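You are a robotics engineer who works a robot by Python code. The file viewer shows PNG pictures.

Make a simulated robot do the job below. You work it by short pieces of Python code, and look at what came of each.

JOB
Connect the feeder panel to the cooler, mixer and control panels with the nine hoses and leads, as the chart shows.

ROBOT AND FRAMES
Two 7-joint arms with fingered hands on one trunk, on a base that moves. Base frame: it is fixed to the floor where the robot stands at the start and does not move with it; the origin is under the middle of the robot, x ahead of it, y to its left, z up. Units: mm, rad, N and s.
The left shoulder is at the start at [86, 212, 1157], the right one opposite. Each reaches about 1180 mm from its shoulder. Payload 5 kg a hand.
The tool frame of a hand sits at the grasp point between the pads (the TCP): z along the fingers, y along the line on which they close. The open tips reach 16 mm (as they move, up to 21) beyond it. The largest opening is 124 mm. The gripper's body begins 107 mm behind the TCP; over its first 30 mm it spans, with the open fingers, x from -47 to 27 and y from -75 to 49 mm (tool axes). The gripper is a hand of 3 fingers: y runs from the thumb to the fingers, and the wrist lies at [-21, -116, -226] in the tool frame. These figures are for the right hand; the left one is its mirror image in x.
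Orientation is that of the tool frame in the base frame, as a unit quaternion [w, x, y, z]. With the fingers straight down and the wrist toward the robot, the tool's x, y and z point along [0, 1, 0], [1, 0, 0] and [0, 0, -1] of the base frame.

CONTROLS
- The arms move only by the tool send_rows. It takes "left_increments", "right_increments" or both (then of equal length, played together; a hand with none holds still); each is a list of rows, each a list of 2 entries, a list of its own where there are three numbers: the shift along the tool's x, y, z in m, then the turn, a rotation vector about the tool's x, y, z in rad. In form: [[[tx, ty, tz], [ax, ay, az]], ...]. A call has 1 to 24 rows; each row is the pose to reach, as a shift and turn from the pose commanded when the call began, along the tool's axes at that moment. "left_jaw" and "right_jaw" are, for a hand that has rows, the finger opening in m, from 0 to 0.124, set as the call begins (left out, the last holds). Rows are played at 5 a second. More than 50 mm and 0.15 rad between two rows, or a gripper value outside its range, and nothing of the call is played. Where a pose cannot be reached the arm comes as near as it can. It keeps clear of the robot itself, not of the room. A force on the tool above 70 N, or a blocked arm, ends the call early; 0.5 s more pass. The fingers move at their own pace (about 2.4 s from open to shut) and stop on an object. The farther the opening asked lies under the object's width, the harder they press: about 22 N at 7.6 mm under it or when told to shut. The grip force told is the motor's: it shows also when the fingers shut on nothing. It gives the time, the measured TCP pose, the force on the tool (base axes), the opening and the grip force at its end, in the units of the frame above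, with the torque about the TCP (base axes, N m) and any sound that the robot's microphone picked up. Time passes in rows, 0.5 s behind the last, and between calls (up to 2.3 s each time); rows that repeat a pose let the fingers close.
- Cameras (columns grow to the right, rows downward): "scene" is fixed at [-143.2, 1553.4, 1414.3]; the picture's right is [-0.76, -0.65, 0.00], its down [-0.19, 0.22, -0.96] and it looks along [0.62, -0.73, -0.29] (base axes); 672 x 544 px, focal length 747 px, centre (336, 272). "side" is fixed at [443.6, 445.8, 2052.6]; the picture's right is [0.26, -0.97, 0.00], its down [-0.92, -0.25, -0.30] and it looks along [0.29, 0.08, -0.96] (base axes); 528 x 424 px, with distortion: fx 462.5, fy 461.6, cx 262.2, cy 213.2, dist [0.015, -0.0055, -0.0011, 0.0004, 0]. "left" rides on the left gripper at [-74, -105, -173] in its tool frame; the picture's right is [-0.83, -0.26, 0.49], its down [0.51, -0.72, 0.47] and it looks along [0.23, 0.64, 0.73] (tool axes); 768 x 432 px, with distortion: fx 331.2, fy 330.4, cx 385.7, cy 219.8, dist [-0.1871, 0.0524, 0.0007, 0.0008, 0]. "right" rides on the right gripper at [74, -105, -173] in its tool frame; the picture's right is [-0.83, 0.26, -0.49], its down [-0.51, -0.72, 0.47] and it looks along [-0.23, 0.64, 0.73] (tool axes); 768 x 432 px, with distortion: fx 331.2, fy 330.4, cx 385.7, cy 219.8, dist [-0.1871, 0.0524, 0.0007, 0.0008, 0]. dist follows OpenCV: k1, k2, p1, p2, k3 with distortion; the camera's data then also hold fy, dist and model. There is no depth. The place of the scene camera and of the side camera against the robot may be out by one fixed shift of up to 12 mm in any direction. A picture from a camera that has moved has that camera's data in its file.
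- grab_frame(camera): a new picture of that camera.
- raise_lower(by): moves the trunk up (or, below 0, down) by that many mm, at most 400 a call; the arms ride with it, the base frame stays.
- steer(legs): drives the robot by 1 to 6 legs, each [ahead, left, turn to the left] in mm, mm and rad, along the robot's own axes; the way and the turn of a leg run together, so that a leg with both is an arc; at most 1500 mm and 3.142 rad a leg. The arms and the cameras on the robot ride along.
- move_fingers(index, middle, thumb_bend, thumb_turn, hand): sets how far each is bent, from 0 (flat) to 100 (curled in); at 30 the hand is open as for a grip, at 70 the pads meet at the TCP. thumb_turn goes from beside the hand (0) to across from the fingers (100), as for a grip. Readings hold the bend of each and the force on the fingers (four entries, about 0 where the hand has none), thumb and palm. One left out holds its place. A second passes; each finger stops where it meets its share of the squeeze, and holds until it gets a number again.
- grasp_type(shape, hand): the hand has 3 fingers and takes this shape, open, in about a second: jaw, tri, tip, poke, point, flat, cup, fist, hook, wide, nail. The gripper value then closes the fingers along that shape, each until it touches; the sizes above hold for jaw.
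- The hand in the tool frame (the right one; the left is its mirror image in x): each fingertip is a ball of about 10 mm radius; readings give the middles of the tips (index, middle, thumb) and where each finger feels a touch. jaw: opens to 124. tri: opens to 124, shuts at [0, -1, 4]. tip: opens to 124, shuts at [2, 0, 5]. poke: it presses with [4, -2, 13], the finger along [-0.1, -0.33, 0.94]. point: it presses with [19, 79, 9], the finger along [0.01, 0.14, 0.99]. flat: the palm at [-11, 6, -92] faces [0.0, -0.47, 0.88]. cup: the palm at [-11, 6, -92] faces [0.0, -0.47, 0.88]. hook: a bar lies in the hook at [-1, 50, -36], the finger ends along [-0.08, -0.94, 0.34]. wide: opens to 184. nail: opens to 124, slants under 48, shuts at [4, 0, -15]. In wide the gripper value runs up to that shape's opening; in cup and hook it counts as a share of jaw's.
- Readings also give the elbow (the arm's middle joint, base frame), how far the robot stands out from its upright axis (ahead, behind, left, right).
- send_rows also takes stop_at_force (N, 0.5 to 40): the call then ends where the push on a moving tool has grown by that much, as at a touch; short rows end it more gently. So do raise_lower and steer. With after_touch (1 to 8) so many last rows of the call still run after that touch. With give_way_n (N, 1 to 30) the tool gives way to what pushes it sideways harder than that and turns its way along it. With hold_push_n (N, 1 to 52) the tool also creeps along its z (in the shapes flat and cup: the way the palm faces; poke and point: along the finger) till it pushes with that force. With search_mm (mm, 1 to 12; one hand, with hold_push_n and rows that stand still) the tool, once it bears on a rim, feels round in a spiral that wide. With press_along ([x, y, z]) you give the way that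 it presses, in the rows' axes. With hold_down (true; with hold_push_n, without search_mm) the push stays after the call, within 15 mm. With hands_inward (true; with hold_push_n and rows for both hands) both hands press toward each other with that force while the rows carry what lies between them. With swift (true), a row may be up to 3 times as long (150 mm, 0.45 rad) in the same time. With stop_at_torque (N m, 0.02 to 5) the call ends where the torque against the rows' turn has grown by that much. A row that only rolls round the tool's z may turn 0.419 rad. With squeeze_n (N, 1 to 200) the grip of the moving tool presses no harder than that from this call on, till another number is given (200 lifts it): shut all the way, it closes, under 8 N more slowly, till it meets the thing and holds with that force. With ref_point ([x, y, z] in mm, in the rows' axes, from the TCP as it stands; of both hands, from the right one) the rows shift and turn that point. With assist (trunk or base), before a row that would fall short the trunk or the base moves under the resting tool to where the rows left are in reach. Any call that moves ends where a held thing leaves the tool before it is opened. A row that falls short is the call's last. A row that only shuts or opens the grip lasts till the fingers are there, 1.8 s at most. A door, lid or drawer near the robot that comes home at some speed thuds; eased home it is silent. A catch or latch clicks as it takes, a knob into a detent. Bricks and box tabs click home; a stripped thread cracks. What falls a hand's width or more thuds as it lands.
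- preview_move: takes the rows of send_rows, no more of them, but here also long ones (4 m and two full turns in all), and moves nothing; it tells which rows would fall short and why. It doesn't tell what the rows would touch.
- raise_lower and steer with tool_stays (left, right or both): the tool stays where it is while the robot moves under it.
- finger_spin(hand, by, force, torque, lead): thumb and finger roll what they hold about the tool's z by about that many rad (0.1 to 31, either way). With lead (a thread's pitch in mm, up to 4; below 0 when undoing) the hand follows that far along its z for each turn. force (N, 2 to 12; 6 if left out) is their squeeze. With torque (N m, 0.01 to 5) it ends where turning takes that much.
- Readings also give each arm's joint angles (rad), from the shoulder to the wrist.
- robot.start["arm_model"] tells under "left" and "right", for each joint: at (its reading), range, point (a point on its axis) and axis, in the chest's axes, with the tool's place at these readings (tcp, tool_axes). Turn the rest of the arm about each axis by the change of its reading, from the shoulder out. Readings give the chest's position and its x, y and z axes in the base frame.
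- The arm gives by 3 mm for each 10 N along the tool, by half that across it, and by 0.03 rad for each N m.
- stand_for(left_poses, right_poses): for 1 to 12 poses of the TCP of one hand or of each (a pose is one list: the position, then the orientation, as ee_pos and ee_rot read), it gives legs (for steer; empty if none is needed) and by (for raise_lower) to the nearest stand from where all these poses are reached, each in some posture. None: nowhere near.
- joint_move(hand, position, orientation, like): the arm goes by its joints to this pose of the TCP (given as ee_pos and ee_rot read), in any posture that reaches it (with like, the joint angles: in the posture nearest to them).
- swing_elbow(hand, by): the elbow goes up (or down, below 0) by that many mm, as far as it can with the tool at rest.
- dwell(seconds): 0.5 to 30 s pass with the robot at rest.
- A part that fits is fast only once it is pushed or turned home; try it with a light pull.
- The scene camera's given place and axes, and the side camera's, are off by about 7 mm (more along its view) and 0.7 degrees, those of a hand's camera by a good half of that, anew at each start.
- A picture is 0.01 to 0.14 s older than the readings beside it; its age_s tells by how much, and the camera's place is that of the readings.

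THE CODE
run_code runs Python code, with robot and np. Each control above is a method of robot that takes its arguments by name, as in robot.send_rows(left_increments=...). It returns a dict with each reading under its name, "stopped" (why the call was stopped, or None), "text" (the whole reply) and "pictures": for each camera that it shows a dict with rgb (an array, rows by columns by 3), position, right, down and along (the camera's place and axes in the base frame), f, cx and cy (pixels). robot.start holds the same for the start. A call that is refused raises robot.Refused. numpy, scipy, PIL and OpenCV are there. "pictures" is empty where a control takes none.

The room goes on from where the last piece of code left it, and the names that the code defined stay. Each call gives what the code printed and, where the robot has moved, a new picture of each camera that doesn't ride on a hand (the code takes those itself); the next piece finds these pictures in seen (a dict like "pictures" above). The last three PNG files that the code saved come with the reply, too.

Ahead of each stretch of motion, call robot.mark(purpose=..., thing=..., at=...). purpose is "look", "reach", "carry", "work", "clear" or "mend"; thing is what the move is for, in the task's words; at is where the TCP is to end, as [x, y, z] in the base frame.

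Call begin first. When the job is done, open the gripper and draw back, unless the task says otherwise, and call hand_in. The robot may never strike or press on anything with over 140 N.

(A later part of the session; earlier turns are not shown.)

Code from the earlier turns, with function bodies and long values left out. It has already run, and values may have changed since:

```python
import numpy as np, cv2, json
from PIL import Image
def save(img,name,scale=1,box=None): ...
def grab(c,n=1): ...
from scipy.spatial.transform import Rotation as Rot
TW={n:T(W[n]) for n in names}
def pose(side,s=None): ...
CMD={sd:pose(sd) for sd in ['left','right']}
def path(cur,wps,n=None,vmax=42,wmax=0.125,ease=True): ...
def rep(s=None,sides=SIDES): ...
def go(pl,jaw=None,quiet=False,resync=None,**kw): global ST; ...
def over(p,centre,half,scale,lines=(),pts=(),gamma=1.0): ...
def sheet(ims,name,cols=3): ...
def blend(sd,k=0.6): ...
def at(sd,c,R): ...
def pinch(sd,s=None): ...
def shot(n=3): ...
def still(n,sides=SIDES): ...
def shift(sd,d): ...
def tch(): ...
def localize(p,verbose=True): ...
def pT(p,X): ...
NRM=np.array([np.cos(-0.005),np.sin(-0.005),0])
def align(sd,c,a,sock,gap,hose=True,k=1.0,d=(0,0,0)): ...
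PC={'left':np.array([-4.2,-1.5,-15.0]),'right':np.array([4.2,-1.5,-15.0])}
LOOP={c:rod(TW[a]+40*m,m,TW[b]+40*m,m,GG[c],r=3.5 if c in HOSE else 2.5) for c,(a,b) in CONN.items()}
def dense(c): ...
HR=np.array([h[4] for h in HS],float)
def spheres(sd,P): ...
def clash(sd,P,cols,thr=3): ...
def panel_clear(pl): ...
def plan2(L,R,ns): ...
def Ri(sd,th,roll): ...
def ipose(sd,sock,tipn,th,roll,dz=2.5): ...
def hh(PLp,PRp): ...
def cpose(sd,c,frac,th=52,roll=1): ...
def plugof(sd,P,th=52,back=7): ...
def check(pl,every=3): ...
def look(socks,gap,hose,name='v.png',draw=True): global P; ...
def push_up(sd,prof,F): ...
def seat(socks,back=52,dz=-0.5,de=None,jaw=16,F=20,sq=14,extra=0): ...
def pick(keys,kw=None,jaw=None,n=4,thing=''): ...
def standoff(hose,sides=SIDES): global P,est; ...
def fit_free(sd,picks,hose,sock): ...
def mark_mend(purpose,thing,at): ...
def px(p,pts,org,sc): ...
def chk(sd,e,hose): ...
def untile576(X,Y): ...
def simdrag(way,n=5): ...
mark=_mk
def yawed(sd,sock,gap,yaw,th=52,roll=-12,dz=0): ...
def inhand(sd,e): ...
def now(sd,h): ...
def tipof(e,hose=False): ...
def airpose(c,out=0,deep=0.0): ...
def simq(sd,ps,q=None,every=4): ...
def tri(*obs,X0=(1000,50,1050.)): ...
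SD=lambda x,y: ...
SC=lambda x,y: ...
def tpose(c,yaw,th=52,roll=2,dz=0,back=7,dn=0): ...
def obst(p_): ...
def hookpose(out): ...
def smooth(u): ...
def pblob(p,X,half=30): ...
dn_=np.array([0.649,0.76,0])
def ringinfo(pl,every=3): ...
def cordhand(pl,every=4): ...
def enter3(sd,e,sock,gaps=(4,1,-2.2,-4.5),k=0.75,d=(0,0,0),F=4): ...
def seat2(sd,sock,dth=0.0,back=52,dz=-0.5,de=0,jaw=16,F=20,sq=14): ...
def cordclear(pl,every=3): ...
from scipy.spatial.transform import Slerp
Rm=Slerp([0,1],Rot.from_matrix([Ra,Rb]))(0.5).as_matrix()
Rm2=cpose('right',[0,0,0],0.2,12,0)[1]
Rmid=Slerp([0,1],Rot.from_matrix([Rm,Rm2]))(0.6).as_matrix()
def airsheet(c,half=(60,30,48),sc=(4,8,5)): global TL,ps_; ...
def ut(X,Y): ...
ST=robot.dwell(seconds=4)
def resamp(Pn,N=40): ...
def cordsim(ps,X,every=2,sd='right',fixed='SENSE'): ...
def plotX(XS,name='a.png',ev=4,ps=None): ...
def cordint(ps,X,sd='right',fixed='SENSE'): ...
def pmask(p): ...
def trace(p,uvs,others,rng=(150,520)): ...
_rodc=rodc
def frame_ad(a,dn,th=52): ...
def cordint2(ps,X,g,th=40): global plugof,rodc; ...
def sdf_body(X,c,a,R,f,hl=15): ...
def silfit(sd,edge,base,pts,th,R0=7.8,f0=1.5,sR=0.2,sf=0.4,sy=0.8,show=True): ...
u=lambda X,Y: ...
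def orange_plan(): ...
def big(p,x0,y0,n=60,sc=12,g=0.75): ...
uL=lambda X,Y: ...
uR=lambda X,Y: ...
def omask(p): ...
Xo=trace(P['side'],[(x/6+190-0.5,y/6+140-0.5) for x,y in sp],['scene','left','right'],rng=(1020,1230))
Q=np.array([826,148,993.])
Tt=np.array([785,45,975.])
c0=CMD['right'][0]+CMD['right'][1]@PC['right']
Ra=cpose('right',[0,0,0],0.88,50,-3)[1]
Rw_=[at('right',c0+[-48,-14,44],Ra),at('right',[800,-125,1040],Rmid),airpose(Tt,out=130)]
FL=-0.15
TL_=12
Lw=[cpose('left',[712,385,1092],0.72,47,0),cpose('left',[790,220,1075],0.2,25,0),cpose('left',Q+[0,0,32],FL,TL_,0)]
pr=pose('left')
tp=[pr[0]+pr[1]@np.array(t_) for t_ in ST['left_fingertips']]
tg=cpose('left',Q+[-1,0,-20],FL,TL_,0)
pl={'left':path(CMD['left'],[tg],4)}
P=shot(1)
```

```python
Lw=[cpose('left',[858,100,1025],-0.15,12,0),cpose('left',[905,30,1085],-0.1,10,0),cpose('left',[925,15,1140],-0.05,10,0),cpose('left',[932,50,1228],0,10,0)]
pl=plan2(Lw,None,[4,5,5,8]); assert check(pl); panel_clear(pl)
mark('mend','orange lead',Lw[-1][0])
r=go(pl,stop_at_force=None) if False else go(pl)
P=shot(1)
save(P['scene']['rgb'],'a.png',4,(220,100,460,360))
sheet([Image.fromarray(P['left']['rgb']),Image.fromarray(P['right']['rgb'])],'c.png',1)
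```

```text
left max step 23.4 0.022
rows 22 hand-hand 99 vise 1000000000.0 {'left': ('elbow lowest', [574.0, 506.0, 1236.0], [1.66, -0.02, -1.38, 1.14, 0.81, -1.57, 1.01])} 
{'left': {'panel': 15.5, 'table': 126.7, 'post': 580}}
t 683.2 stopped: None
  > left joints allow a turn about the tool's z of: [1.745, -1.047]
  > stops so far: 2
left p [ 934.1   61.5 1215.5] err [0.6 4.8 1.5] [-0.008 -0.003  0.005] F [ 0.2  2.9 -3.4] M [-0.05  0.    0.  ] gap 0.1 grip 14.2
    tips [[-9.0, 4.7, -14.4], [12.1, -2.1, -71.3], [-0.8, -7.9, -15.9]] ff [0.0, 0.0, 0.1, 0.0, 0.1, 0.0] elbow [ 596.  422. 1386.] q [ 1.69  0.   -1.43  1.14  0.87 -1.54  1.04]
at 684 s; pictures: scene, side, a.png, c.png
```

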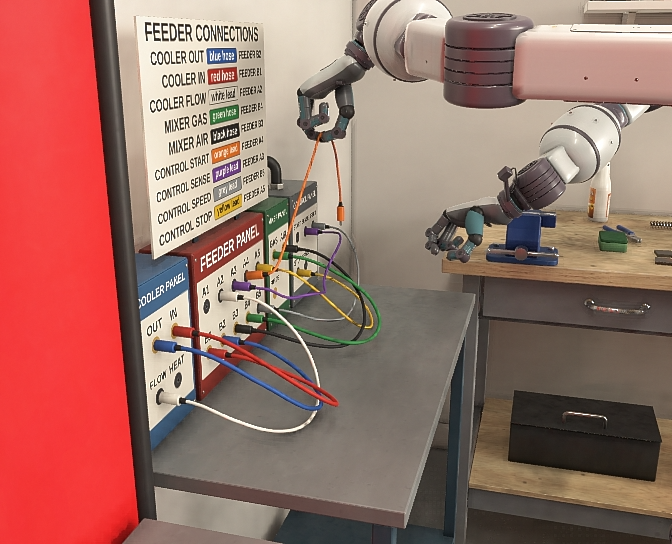

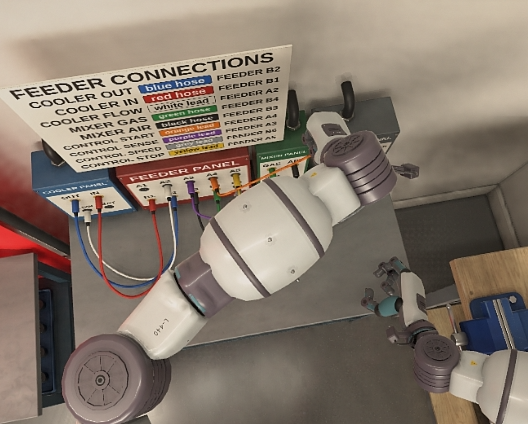

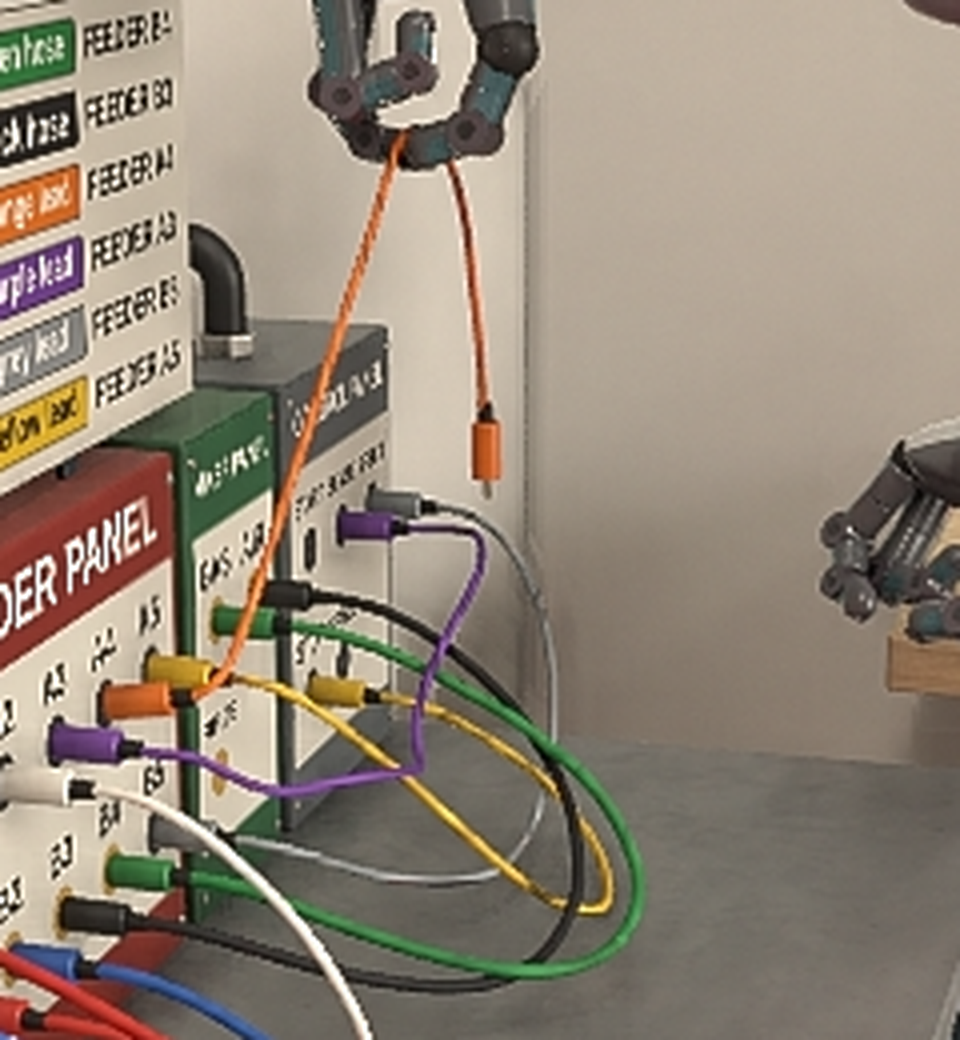

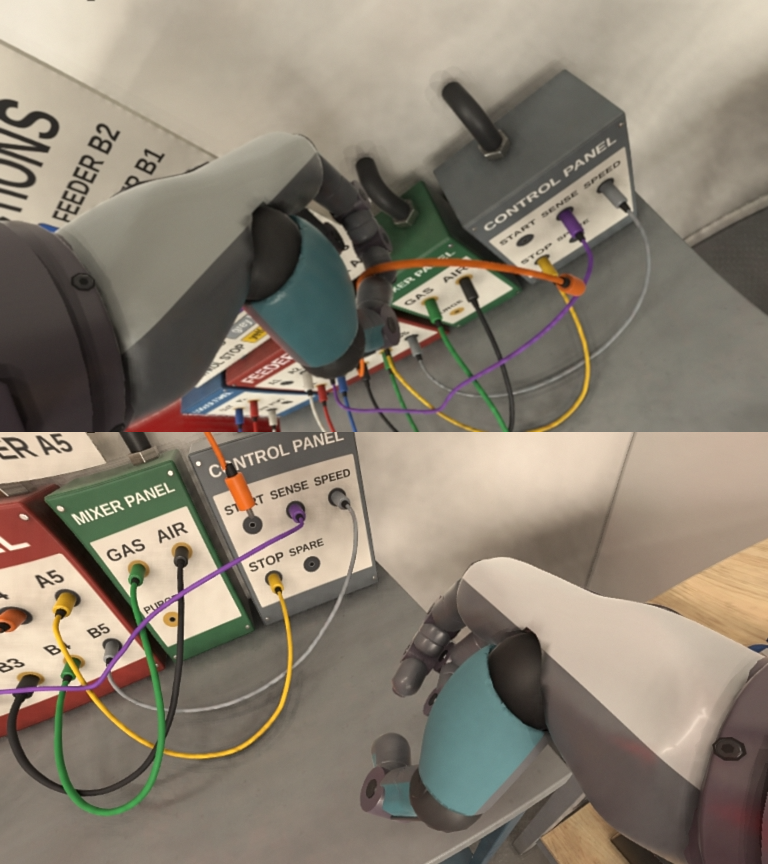

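```python
blend('left',0.6)
c0=CMD['left'][0]+CMD['left'][1]@PC['left']; ring=np.array([812,92,1168.]); n=16; ps=[]
for i in range(1,n+1):
    hxy=smooth(min(1,i/14)); hz=smooth(np.clip((i-3)/13,0,1)); ps.append(at('left',c0+(ring-c0)*[hxy,hxy,hz],CMD['left'][1]))
Tt=ring+[-28,-48,-185]
pr_=[CMD['right']]*10+path(CMD['right'],[airpose(Tt,out=70)],6)
pl={'left':ps,'right':pr_}; assert check(pl); print(hh(ps[-1],airpose(Tt+[0,0,12])))
mark('mend','orange lead plug',ps[-1][0])
go(pl)
ST=robot.dwell(seconds=8)
airsheet(Tt,(80,40,60),(3,6,4))
```

```text
rows 16 hand-hand 124 vise 205 {'left': ('elbow lowest', [592.0, 510.0, 1343.0], [1.61, 0.18, -1.47, 1.61, 0.82, -1.68, 1.29]), 'right': ('elbow lowest', [338.0, -393.0, 1316.0], [1.44, 1.17, -1.88, 2.15, 0.19, -0.99, 2.52])} 
(65, 'tMCP', 'cam')
t 688.3 stopped: None
  > left joints allow a turn about the tool's z of: [2.967, -2.094]
  > right joints allow a turn about the tool's z of: [1.222, -1.047]
  > stops so far: 2
left p [ 814.2   99.8 1155.6] err [0.7 1.1 1.7] [-0.001 -0.005  0.002] F [-0.2  0.1  0.2] M [0.   0.01 0.01] gap 0.1 grip 13.8
    tips [[-6.2, 4.4, -13.9], [12.1, -2.1, -71.3], [-0.8, -8.4, -16.4]] ff [0.0, 0.0, 0.1, 0.0, 0.1, 0.0] elbow [ 594.  510. 1349.] q [ 1.61  0.18 -1.48  1.61  0.83 -1.67  1.3 ]
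right p [744.1  -5.6 973.7] err [ 0.6  0.1 -1.9] [-0. -0.  0.] F [-0.4  0.7  0. ] M [-0.02 -0.02  0.01] gap 28.8 grip 0.0
    tips [[3.5, 24.8, -13.8], [-12.0, -4.9, -57.1], [2.6, -25.5, -16.3]] ff [0.1, 0.0, 0.1, 0.0, 0.1, 0.0] elbow [ 339. -396. 1314.] q [ 1.42  1.17 -1.86  2.15  0.18 -0.99  2.52]
line centre [739.8 -10.4 987.2]
at 697 s; pictures: scene, side, a.png
```

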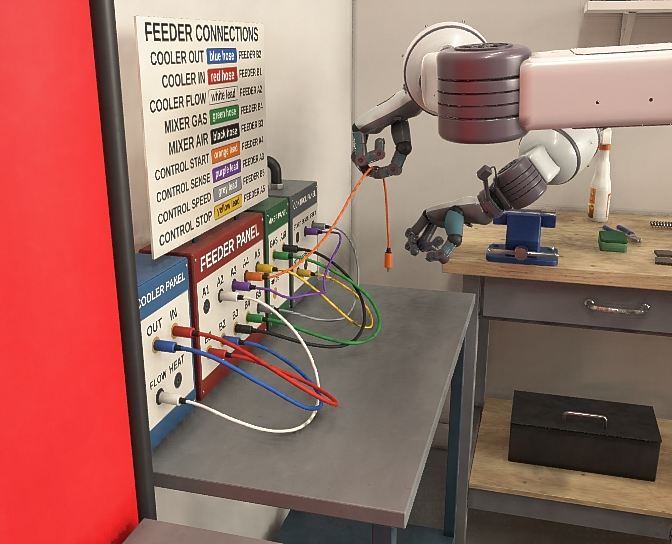

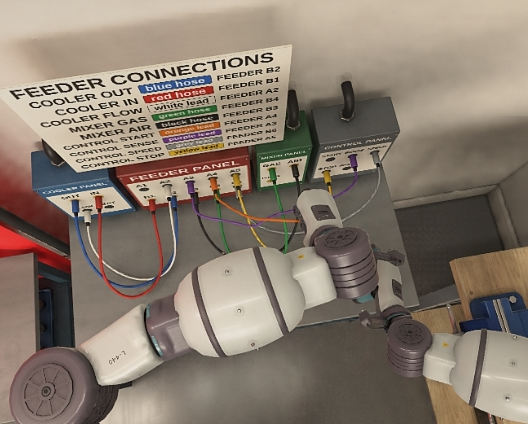

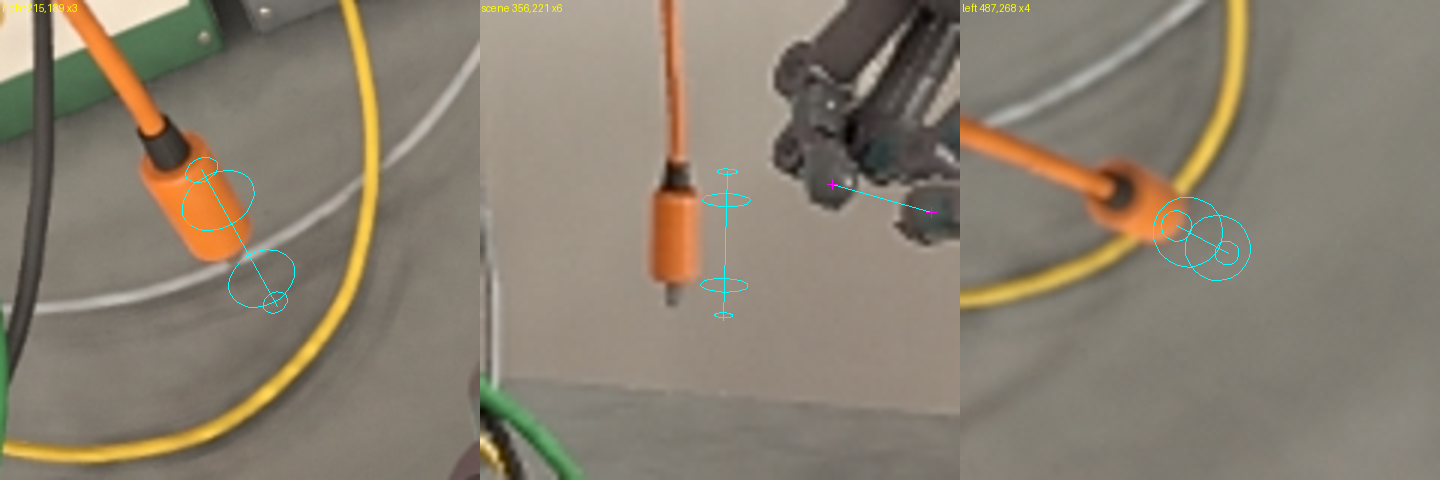

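```python
print(tri(ut(173,160),ut(1120,192),X0=Tt+[0,0,15]))
print(tri(ut(173,160),ut(677+5,192),X0=Tt+[0,0,15]))
rear,res=tri(ut(173,160),ut(1120,192),ut(677+5,192),X0=Tt+[0,0,15]); print(rear,res)
```

```text
(array([799.6,  51.3, 999.3]), array([-1.2,  0.4,  1.6, -0.9]))
(array([ 797.7,   50.2, 1001. ]), array([-0. , -0.1,  0.2,  0.2]))
[ 798.7   51.1 1000.5] [-1.3 -0.1  1.9 -0.4 -0.4  0.6]
at 697 s; pictures: none, as the robot has not moved
```

```python
U=np.array([798.2,50.6,1000.8-15]); er=pose('right')[0]-CMD['right'][0]
tg=airpose(U+[0,0,-0.5],deep=1.0); tg=(tg[0]-er*0.7,tg[1])
pl={'right':path(CMD['right'],[tg],6)}; assert check(pl)
mark('mend','orange lead plug',tg[0])
go(pl,jaw=26)
ST=robot.dwell(seconds=3)
airsheet(U,(48,24,40),(5,10,6))
```

```text
rows 6 hand-hand 53 vise 220 {'right': ('elbow lowest', [406.0, -348.0, 1302.0], [1.45, 1.0, -1.83, 2.04, 0.26, -1.04, 2.51])} 
t 699.2 stopped: None
  > right joints allow a turn about the tool's z of: [1.222, -1.222]
  > stops so far: 2
right p [803.6  54.2 978.4] err [ 1.7  1.  -1. ] [-0. -0.  0.] F [ 0.   0.3 -0.2] M [-0.04 -0.   -0.02] gap 26.3 grip 0.0
    tips [[5.0, 23.0, -14.8], [-13.3, -5.1, -57.1], [2.6, -24.0, -16.2]] ff [0.0, 0.0, 0.1, 0.0, 0.0, 0.0] elbow [ 410. -350. 1302.] q [ 1.45  0.99 -1.83  2.04  0.26 -1.04  2.51]
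line centre [798.9  49.2 992.9]
at 703 s; pictures: scene, side, a.png
```

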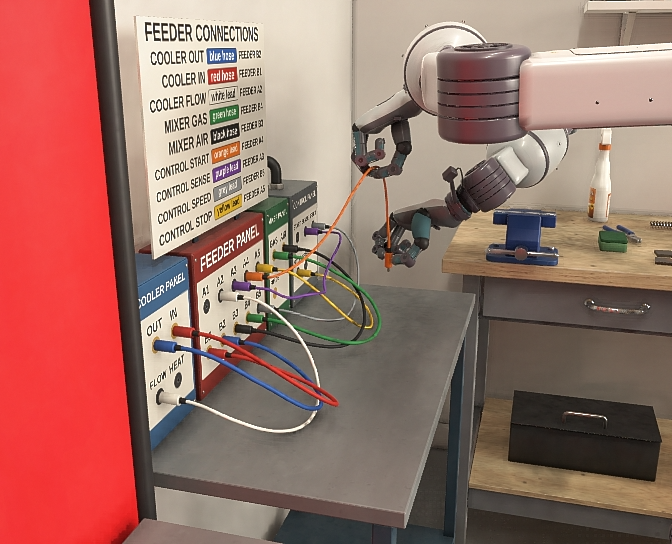

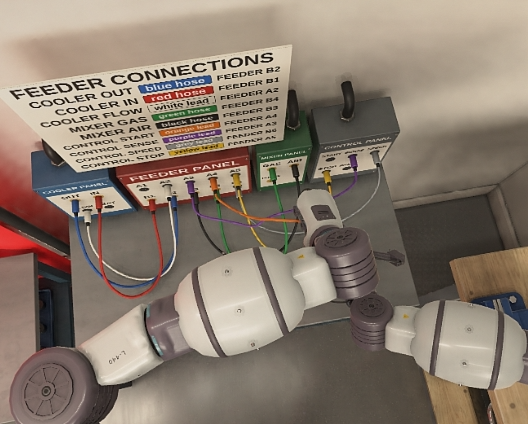

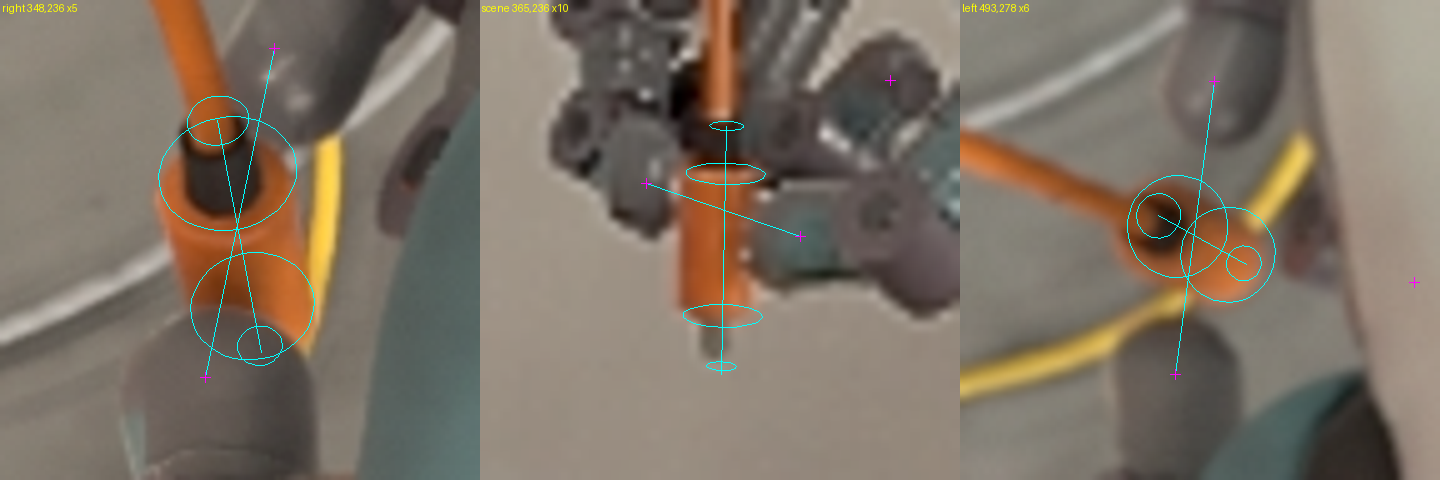

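```python
go({'right':[shift('right',dn_*2.6)]*2},quiet=True)
go(still(3,['right']),jaw=0,squeeze_n=14); tch()
tc=np.array([ST['right_touch'][0],ST['right_touch'][2]]).mean(0)-np.array([ST['right_fingertips'][0],ST['right_fingertips'][2]]).mean(0); print('dn,a offsets',tc@[0.788,0,0.616],tc@[-0.616,0,0.788])
airsheet(U,(48,24,40),(5,10,6))
```

```text
t 707.8 stopped: None
  > right joints allow a turn about the tool's z of: [1.222, -1.222]
  > stops so far: 2
right p [804.2  55.2 978.2] err [ 0.7  0.  -1.2] [-0. -0.  0.] F [-0.2 -0.2 -0.3] M [-0.01 -0.03  0.03] gap 9.1 grip 13.9
    tips [[6.2, 12.5, -14.3], [-13.6, -4.4, -68.6], [3.2, -16.8, -17.1]] ff [11.2, 0.1, 0.0, 0.1, 11.2, 0.1] elbow [ 408. -343. 1302.] q [ 1.45  0.99 -1.83  2.04  0.26 -1.04  2.51]
touch None [[2.8, 6.3, -12.4], None, [1.3, -9.3, -14.1]]
dn,a offsets -0.5789999999999998 3.563000000000001
line centre [798.7  52.1 993.5]
at 709 s; pictures: scene, side, a.png
```

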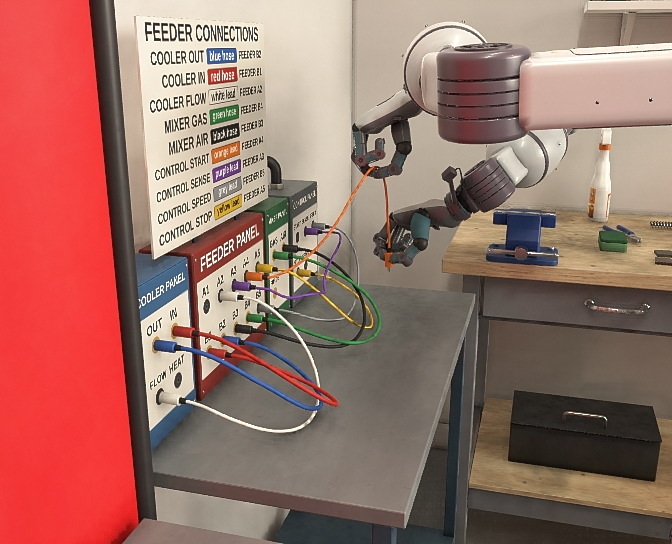

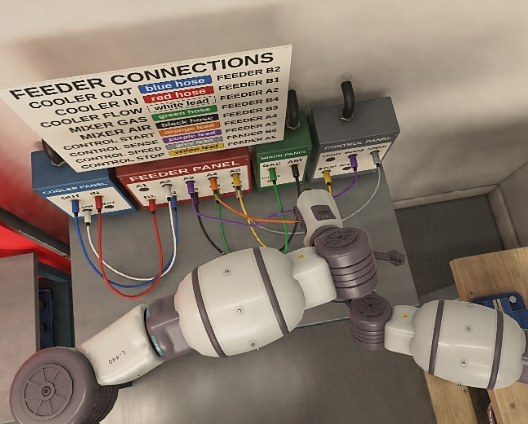

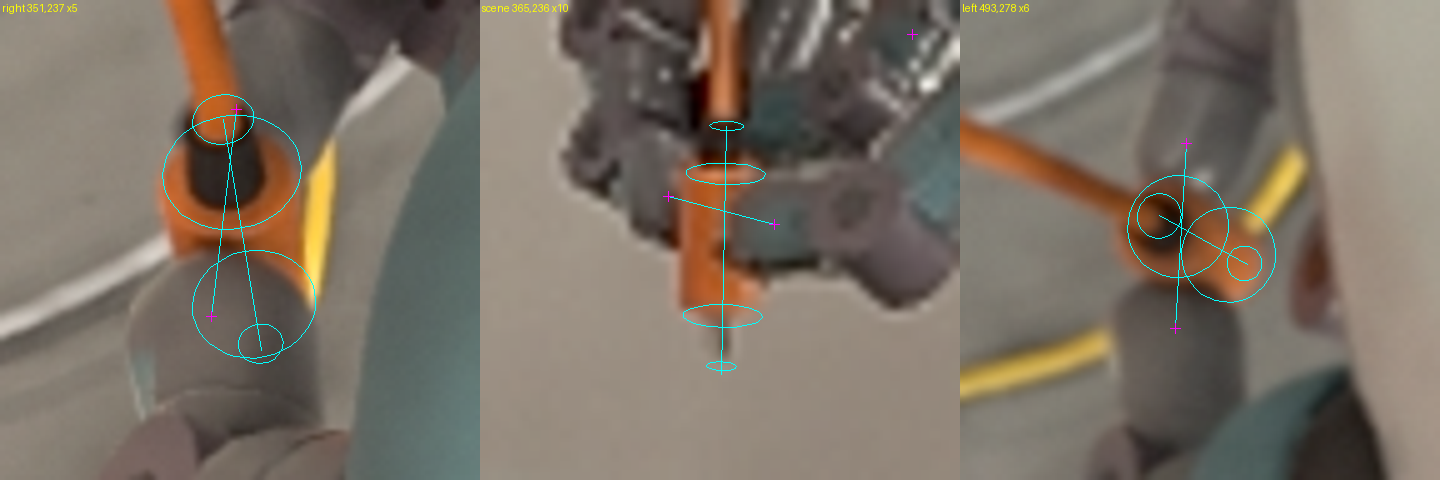

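```python
blend('right',0.6)
OBS=np.vstack([dense(c)[0] for c in ['green','black','yellow','grey','purple']]); OBR=np.concatenate([dense(c)[1] for c in ['green','black','yellow','grey','purple']])
def cordint3(ps,X,g,th=48):
    out=[];Ms=[];near=[]
    for i,p_ in enumerate(ps):
        c,a=plugof('right',p_,th); Sp=np.vstack([spheres('right',p_),OBS]); Sr=np.r_[HR,OBR]
        X=_rodc(TW['A4']-NRM*40,-NRM,c-25*a,-a,X,Sp,Sr,g=g,it=500)
        e=X[-2]-X[-1]; e/=np.linalg.norm(e); k=(e+a)*2/(497/40)*1400; R_=p_[1]; dnv=np.cross(R_[:,1],a)
        Ms.append((round(k@dnv),round(k@R_[:,1]))); near.append(round((np.linalg.norm(X[3:-3,None]-Sp[None,:len(HR)],axis=2)-HR).min())); out.append(X)
    Ms=np.array(Ms); print('int',(Ms.sum(0)*0.2).round(),'dn',Ms[::2,0].tolist(),'y',Ms[::2,1].tolist(),'near',near[::2]); return out
c,a=plugof('right',CMD['right']); Xr=resamp([TW['A4']-NRM*40,TW['A4']-NRM*65,pinch('left')+[5,20,0],pinch('left')+[0,0,12],c+[0,0,160],c-25*a])
Ss=ipose('right','START',56,47,-11); pre=(ipose('right','START',80,50,-5)[0]+[0,0,42],Ri('right',50,-5))
W_=[cpose('right',[805,20,1055],0.15,14,0),cpose('right',[865,-10,1085],0.7,45,0),pre,Ss]
plr=plan2(None,W_,[11,9,5,4])['right']; print(simq('right',plr,every=0)); panel_clear({'right':plr})
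for g_ in (3e-7,6e-7): XS=cordint3([CMD['right']]*4+plr,Xr,g_)
plotX(XS,ev=4)
```

```text
right max step 19.1 0.138
(array([ 1.973,  0.663, -2.526,  1.444,  0.362,  0.129,  0.279]), np.float64(2.3470462969086967e-15), 254)
{'right': {'panel': 45.7, 'table': 139.2, 'post': 660}}
int [ 58. -30.] dn [4, 1, 2, 4, 7, 9, 11, 13, 13, 13, 13, 13, 12, 11, 10, 10, 12] y [-6, -16, -16, -15, -15, -14, -12, -9, -6, -3, -1, 2, 5, 8, 10, 10, 12] near [46, 41, 41, 43, 44, 46, 47, 47, 48, 49, 49, 49, 47, 46, 45, 45, 45]
int [107. -46.] dn [9, 4, 7, 12, 16, 19, 21, 23, 23, 23, 22, 21, 20, 19, 16, 14, 13] y [-15, -26, -26, -24, -21, -18, -14, -10, -6, -3, 0, 3, 6, 9, 11, 11, 13] near [45, 39, 41, 44, 45, 45, 46, 47, 48, 48, 49, 49, 49, 48, 46, 46, 45]
at 709 s; pictures: a.png
```

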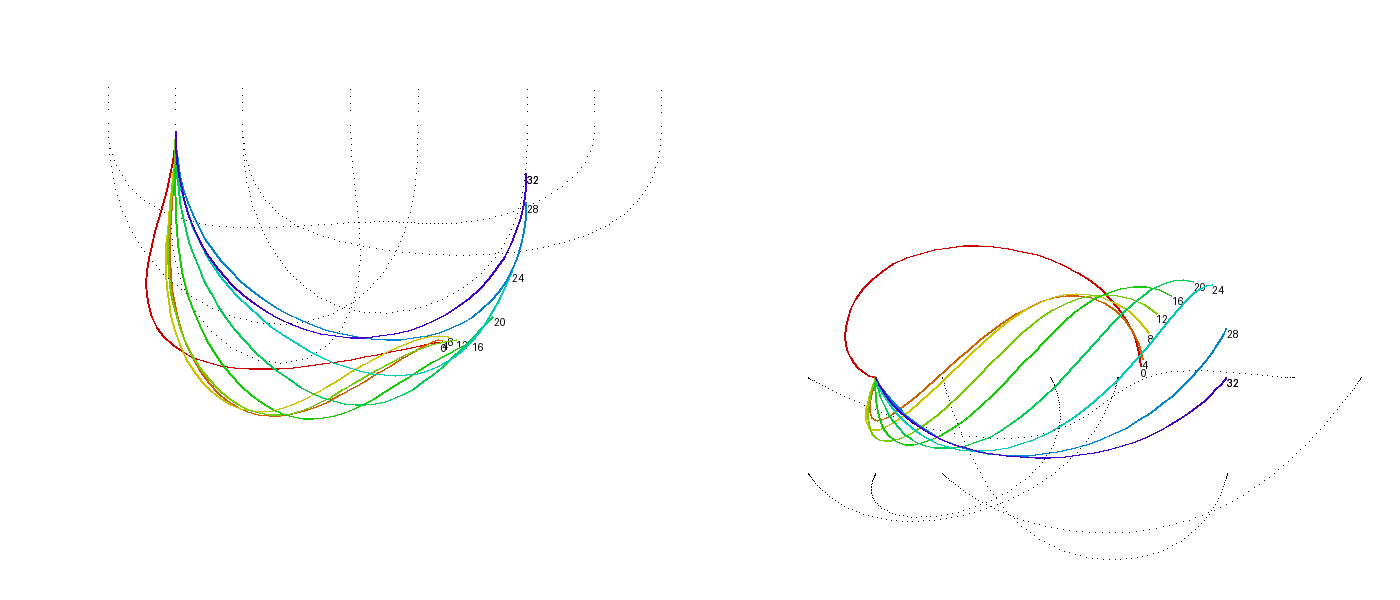

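```python
pl={'left':[shift('left',[x_,y_,z_]) for x_,y_,z_ in ((0,0,0),(0,0,0),(0,0,0),(-1,1,2),(-3,4,10),(-6,10,28),(-9,18,52),(-10,24,72))]}; assert check(pl)
mark('clear','orange lead',pl['left'][-1][0])
go(pl,jaw=70); rep(sides=['right']); tch()
sheet([Image.fromarray(grab('left')['rgb']),Image.fromarray(grab('right')['rgb'])],'c.png',1)
```

```text
rows 8 hand-hand 50 vise 1000000000.0 {'left': ('elbow lowest', [593.0, 511.0, 1348.0], [1.69, 0.23, -1.42, 1.67, 0.91, -1.74, 1.26])} 
t 711.9 stopped: None
  > left joints allow a turn about the tool's z of: [3.142, -2.269]
  > stops so far: 2
left p [ 803.7  122.1 1226.3] err [ 0.2 -0.6  0.4] [-0.004 -0.004  0.002] F [ 0.4 -0.3  0. ] M [ 0.01  0.   -0.01] gap 70.3 grip 0.1
    tips [[0.6, 44.0, 3.6], [12.5, -5.1, -57.3], [0.2, -46.2, 2.3]] ff [0.0, 0.0, 0.0, 0.1, 0.1, 0.0] elbow [ 592.  535. 1383.] q [ 1.69  0.23 -1.42  1.67  0.91 -1.74  1.27]
t 711.9 stopped: None
  > left joints allow a turn about the tool's z of: [3.142, -2.269]
  > stops so far: 2
right p [803.7  56.1 977.4] err [-0.3  0.9 -1.3] [-0. -0.  0.] F [-0.1  0.4  0.6] M [ 0.03 -0.03  0.02] gap 9.1 grip 14.0
    tips [[6.2, 12.5, -14.3], [-12.7, -1.6, -71.6], [3.2, -16.8, -17.1]] ff [11.2, 0.0, 0.0, 0.0, 11.1, 0.0] elbow [ 410. -348. 1302.] q [ 1.45  0.99 -1.83  2.04  0.26 -1.04  2.51]
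touch None [[3.5, 5.6, -12.2], None, [2.4, -8.3, -14.0]]
at 712 s; pictures: scene, side, c.png
```

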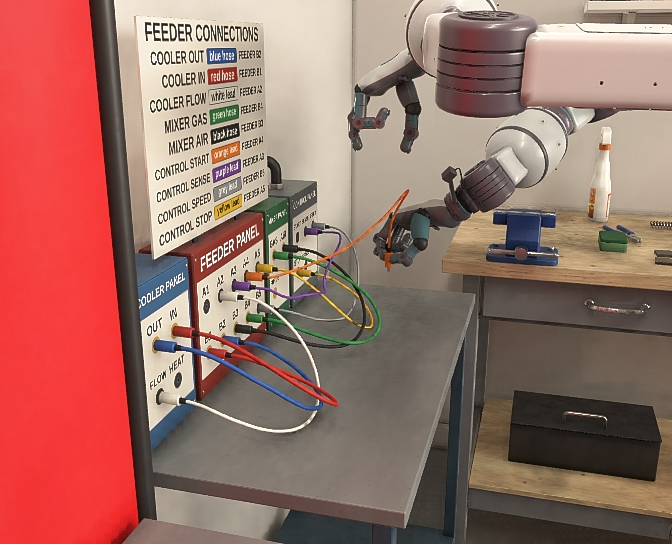

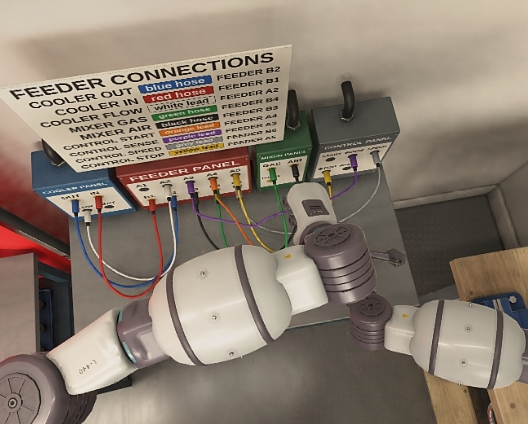

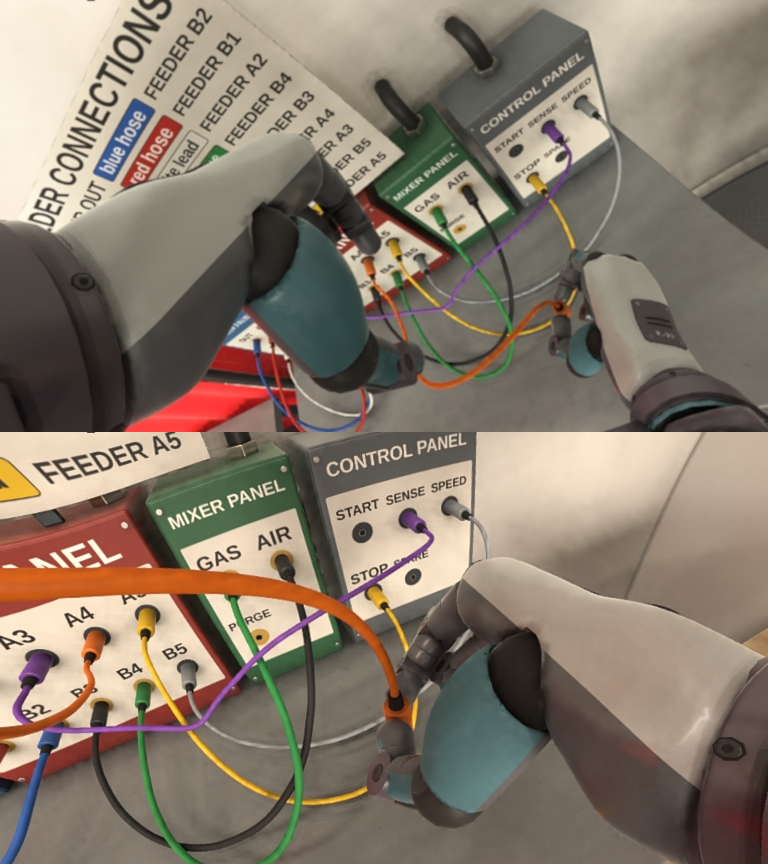

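```python
Ss=ipose('right','START',54,48,-10); pre=(ipose('right','START',78,50,-5)[0]+[0,0,42],Ri('right',50,-5))
W_=[cpose('right',[805,20,1055],0.15,14,0),cpose('right',[865,-10,1085],0.7,45,0),pre,Ss]
plr=plan2(None,W_,[11,9,5,4])['right']
Lp=path(CMD['left'],[cpose('left',[765,290,1250],0.05,12,0),cpose('left',[690,450,1170],0.2,20,0)],11)
n1=5; R1=[CMD['right']]*n1+plr; L1=Lp+[Lp[-1]]*(len(R1)-len(Lp))
assert check({'left':L1,'right':R1}); print(max(np.linalg.norm(a[0]-b[0]) for a,b in zip([CMD['left']]+Lp,Lp)))
mark('carry','orange lead plug to CONTROL START',Ss[0])
r=go({'left':L1[:11],'right':R1[:11]}); tch()
if not r['stopped'] and 7<ST['right_finger_gap']<14:
    r=go({'right':R1[11:]}); tch()
P={c:grab(c,1) for c in ['right','left']}; P.update({c:grab(c,2) for c in ['scene','side']})
for c_ in P: localize(P[c_])
sheet([big(P['right'],360,245),big(P['scene'],300,218,30,24)],'a.png',2)
sheet([big(P['side'],324,165,16,30)],'b.png',2)
```

```text
right max step 19.6 0.138
rows 34 hand-hand 87 vise 236 {'left': ('elbow lowest', [392.0, 846.0, 1353.0], [1.58, 1.02, -1.45, 2.29, 0.84, -1.47, 0.83]), 'right': ('elbow lowest', [410.0, -347.0, 1302.0], [1.95, 0.69, -2.49, 1.44, 0.36, 0.13, 0.25])} 
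41.1830157941035
t 714.8 stopped: None
  > left joints allow a turn about the tool's z of: [3.84, -1.92]
  > right joints allow a turn about the tool's z of: [1.92, -0.698]
  > stops so far: 2
left p [ 697.1  458.  1157.7] err [ 2.8 -0.1  0.4] [-0.001 -0.003 -0.006] F [-0.3 -0.4  0.6] M [-0.    0.04 -0.02] gap 70.3 grip 0.1
    tips [[0.6, 44.0, 3.6], [12.5, -5.1, -57.3], [0.2, -46.2, 2.3]] ff [0.0, 0.0, 0.0, 0.0, 0.0, 0.0] elbow [ 394.  845. 1356.] q [ 1.58  1.02 -1.46  2.28  0.84 -1.46  0.83]
right p [ 804.8   30.  1015.2] err [-0.5 -0.9 -0.4] [-0.005  0.001 -0.002] F [ 0.2 -0.3  1. ] M [-0.01  0.04 -0.02] gap 8.0 grip 14.8
    tips [[6.4, 12.9, -14.1], [-12.7, -1.6, -71.6], [3.2, -16.8, -17.1]] ff [11.5, 0.0, 0.1, 0.0, 11.6, 0.0] elbow [ 446. -326. 1399.] q [ 1.79  0.91 -2.03  1.95  0.77 -1.02  1.61]
touch None [[3.8, 4.9, -11.8], None, [4.5, -8.9, -15.6]]
t 720.1 stopped: None
  > right joints allow a turn about the tool's z of: [5.236, 0.0]
  > stops so far: 2
right p [976.3 -15.6 998.5] err [0.6 1.1 1.3] [-0.002 -0.002  0.001] F [ 0.7 -0.2 -0.6] M [0.05 0.01 0.02] gap 7.9 grip 14.4
    tips [[6.4, 12.9, -14.1], [-12.7, -1.6, -71.6], [3.3, -17.2, -15.9]] ff [11.6, 0.0, 0.0, 0.0, 11.4, 0.1] elbow [ 504. -252. 1450.] q [ 1.95  0.69 -2.48  1.45  0.37  0.12  0.24]
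touch None [[3.9, 4.4, -12.7], None, [3.1, -8.7, -14.7]]
right ['SPARE'] shift [ 0.3 -0.5  0.3] [-0.001  0.    -0.001] res 0.03
left ['A1', 'PURGE'] shift [-0.1 -0.1  0.3] [ 0.001 -0.    -0.002] res 0.07
scene ['HEAT', 'A1', 'START'] shift [-0.  0. -0.] [-0.  0.  0.] res 0.12
side ['HEAT', 'A1', 'START'] shift [-0.  0.  0.] [-0. -0.  0.] res 0.1
at 720 s; pictures: scene, side, a.png, b.png
```

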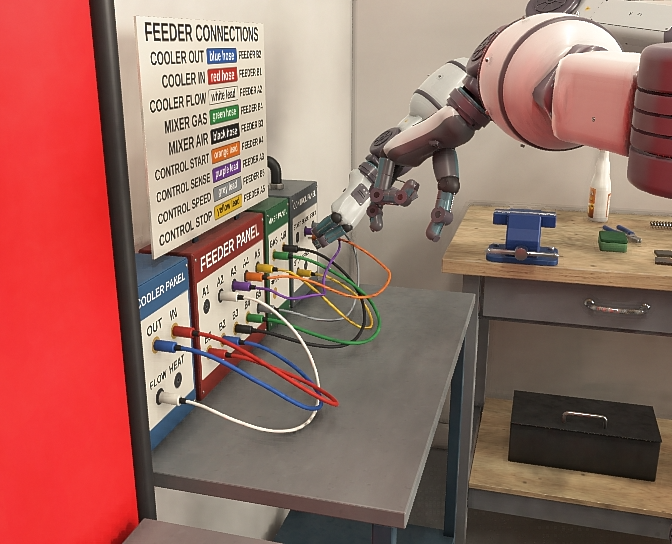

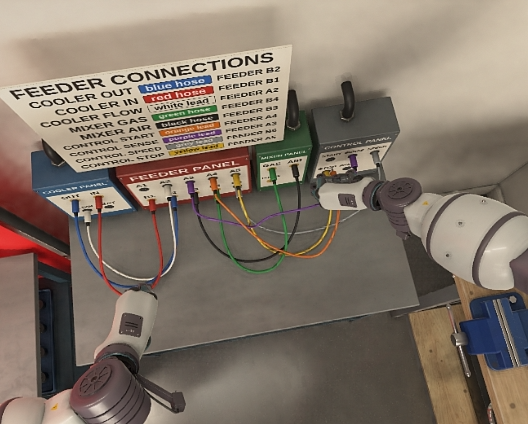

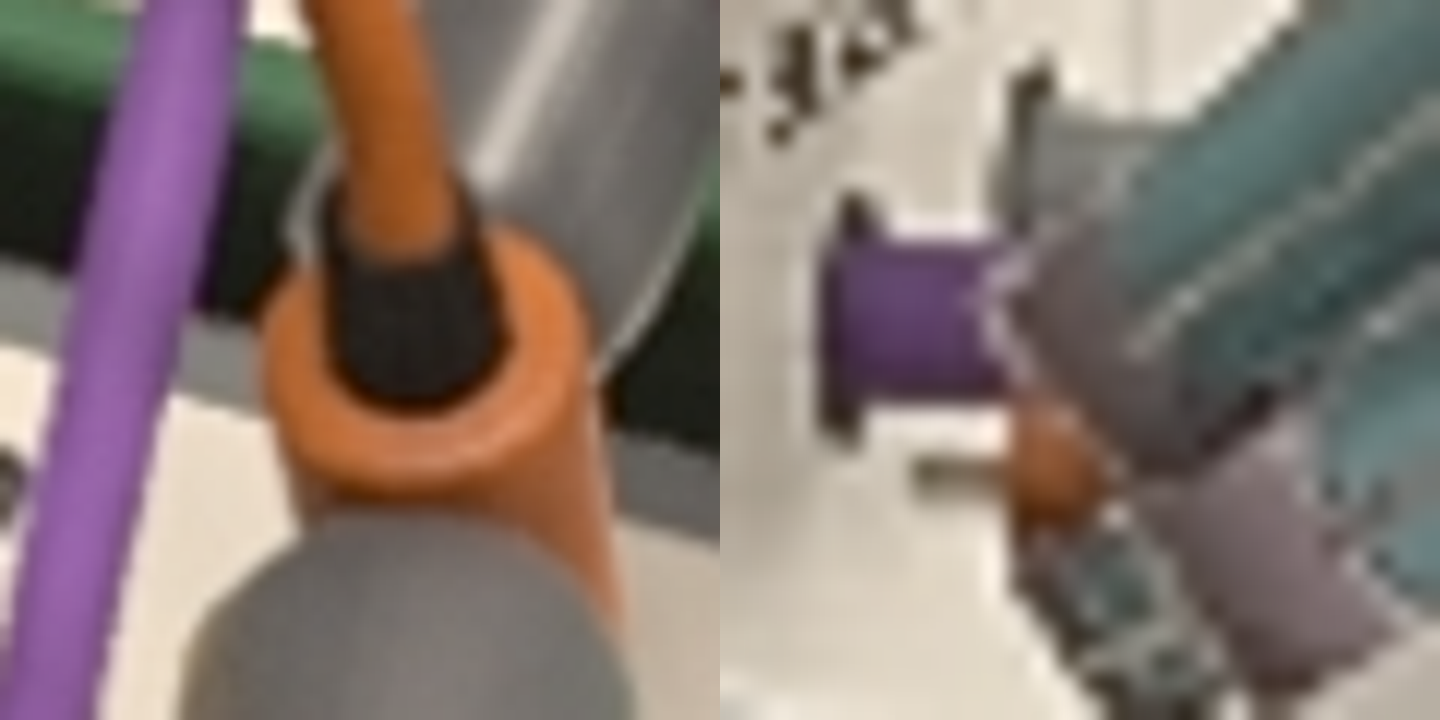

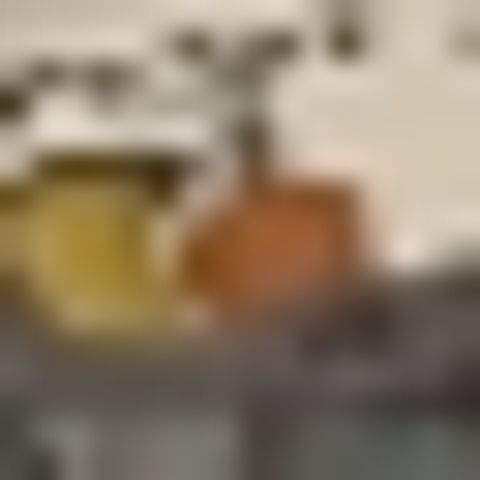

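```python
uR=lambda X,Y:(X/12+360-0.5,Y/12+245-0.5)
eR=silfit2('right',[uR(*q) for q in [(303,530),(280,440),(262,360),(270,305),(305,265),(505,225),(555,255),(588,320),(603,450),(617,560),(624,620)]],[uR(*q) for q in [(333,370),(365,402),(420,412),(475,392),(508,340)]],
   [('sr',P['right'],np.array(uR(400,215)),0.9),('tip',P['side'],np.array([331.7,168]),np.array([0.3,0.7])),('front',P['side'],np.array([332.4,171.9]),np.array([0.3,0.5])),('tip',P['scene'],np.array([307.5,237.25]),0.4),('front',P['scene'],np.array([312.4,237.2]),0.5)],47,f0=1.1,sR=0.1,sf=0.2,sy=1.2)
print(tipof(eR)-TW['START'])
sheet(chk('right',eR,False),'a.png',3)
ps=[align('right',eR[0],eR[1],'START',g_,False,0.6) for g_ in [10,4,-4.5,-9]]; panel_clear({'right':ps}); check({'right':ps})
```

```text
c [ 964.9  -16.2 1003.7] yaw,pitch [-1.  -3.1] ± [0.9 0.6] R,f,rb [7.76 1.06 4.4 ] tip [ 992.4  -16.7 1002.2] 
  res [-0.7 -0.5 -0.2  0.7 -0.6  0.   0.8  0.6 -0.1 -0.3 -0.6  0.5  0.5  0.1 -0.4 -1.  -0.3 -0.8 -0.2 -0.4  1.   0.8 -0.8  0.7  0.5  0.9  0.2  0.1 -0.4 -0.2 -0.6]
[-23.341   1.051   0.385]
{'right': {'panel': 11.7, 'table': 138.2, 'post': 694, 'purple': (1, 'tIP', 24)}}
rows 4 hand-hand 426 vise 297 {'right': ('elbow lowest', [516.0, -238.0, 1435.0], [1.9, 0.66, -2.45, 1.34, 0.36, 0.17, 0.23])}
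at 720 s; pictures: a.png
```

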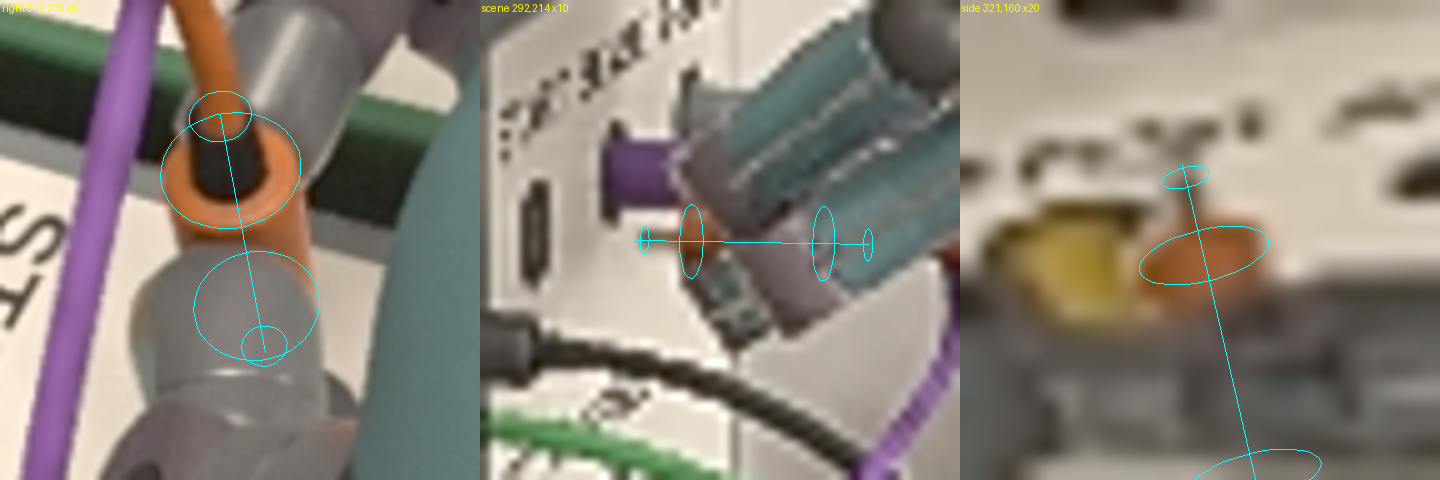

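```python
mark('work','orange lead plug into CONTROL START',ps[-1][0])
h=inhand('right',eR); tg=align('right',eR[0],eR[1],'START',4.5,False,0.6,(0,0,-0.2))
go({'right':path(CMD['right'],[tg],3)}); tch(); print(tipof(now('right',h))-TW['START'])
P={c:grab(c,2) for c in ['right','left']}; P.update({c:grab(c,3) for c in ['scene','side']})
for c_ in P: localize(P[c_])
sheet([big(P['right'],360,245),big(P['scene'],291,220,30,24)],'a.png',2)
sheet([big(P['side'],322,155,18,30)],'b.png',2)
print([(k,pT(P[k],TW['START']-NRM*4.5).round(1)) for k in ['scene','side']])
```

```text
t 721.2 stopped: None
  > right joints allow a turn about the tool's z of: [5.236, -0.175]
  > stops so far: 2
right p [995.6 -18.5 995.7] err [ 1.  -0.6 -0.4] [-0.003 -0.003 -0.003] F [-0.7 -0.2  0.6] M [ 0.    0.01 -0.01] gap 7.9 grip 14.4
    tips [[6.4, 12.9, -14.1], [-12.7, -1.6, -71.6], [3.3, -17.2, -15.9]] ff [11.5, 0.1, 0.0, 0.0, 11.4, 0.0] elbow [ 513. -253. 1436.] q [ 1.91  0.69 -2.44  1.39  0.35  0.13  0.22]
touch None [[3.2, 4.8, -13.7], None, [3.6, -8.6, -14.8]]
[-4.127 -1.801 -1.877]
right ['SPARE'] shift [ 0.  -0.2 -0. ] [-0. -0. -0.] res 0.01
left ['A1', 'PURGE'] shift [-0.5  0.2  0.1] [-0.001  0.001 -0.003] res 0.15
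scene ['HEAT', 'A1', 'START'] shift [-0.  0. -0.] [-0.  0.  0.] res 0.12
side ['HEAT', 'A1', 'START'] shift [-0.  0. -0.] [-0. -0.  0.] res 0.11
[('scene', array([299.1, 237. ])), ('side', array([330.4, 160.7]))]
at 721 s; pictures: scene, side, a.png, b.png
```

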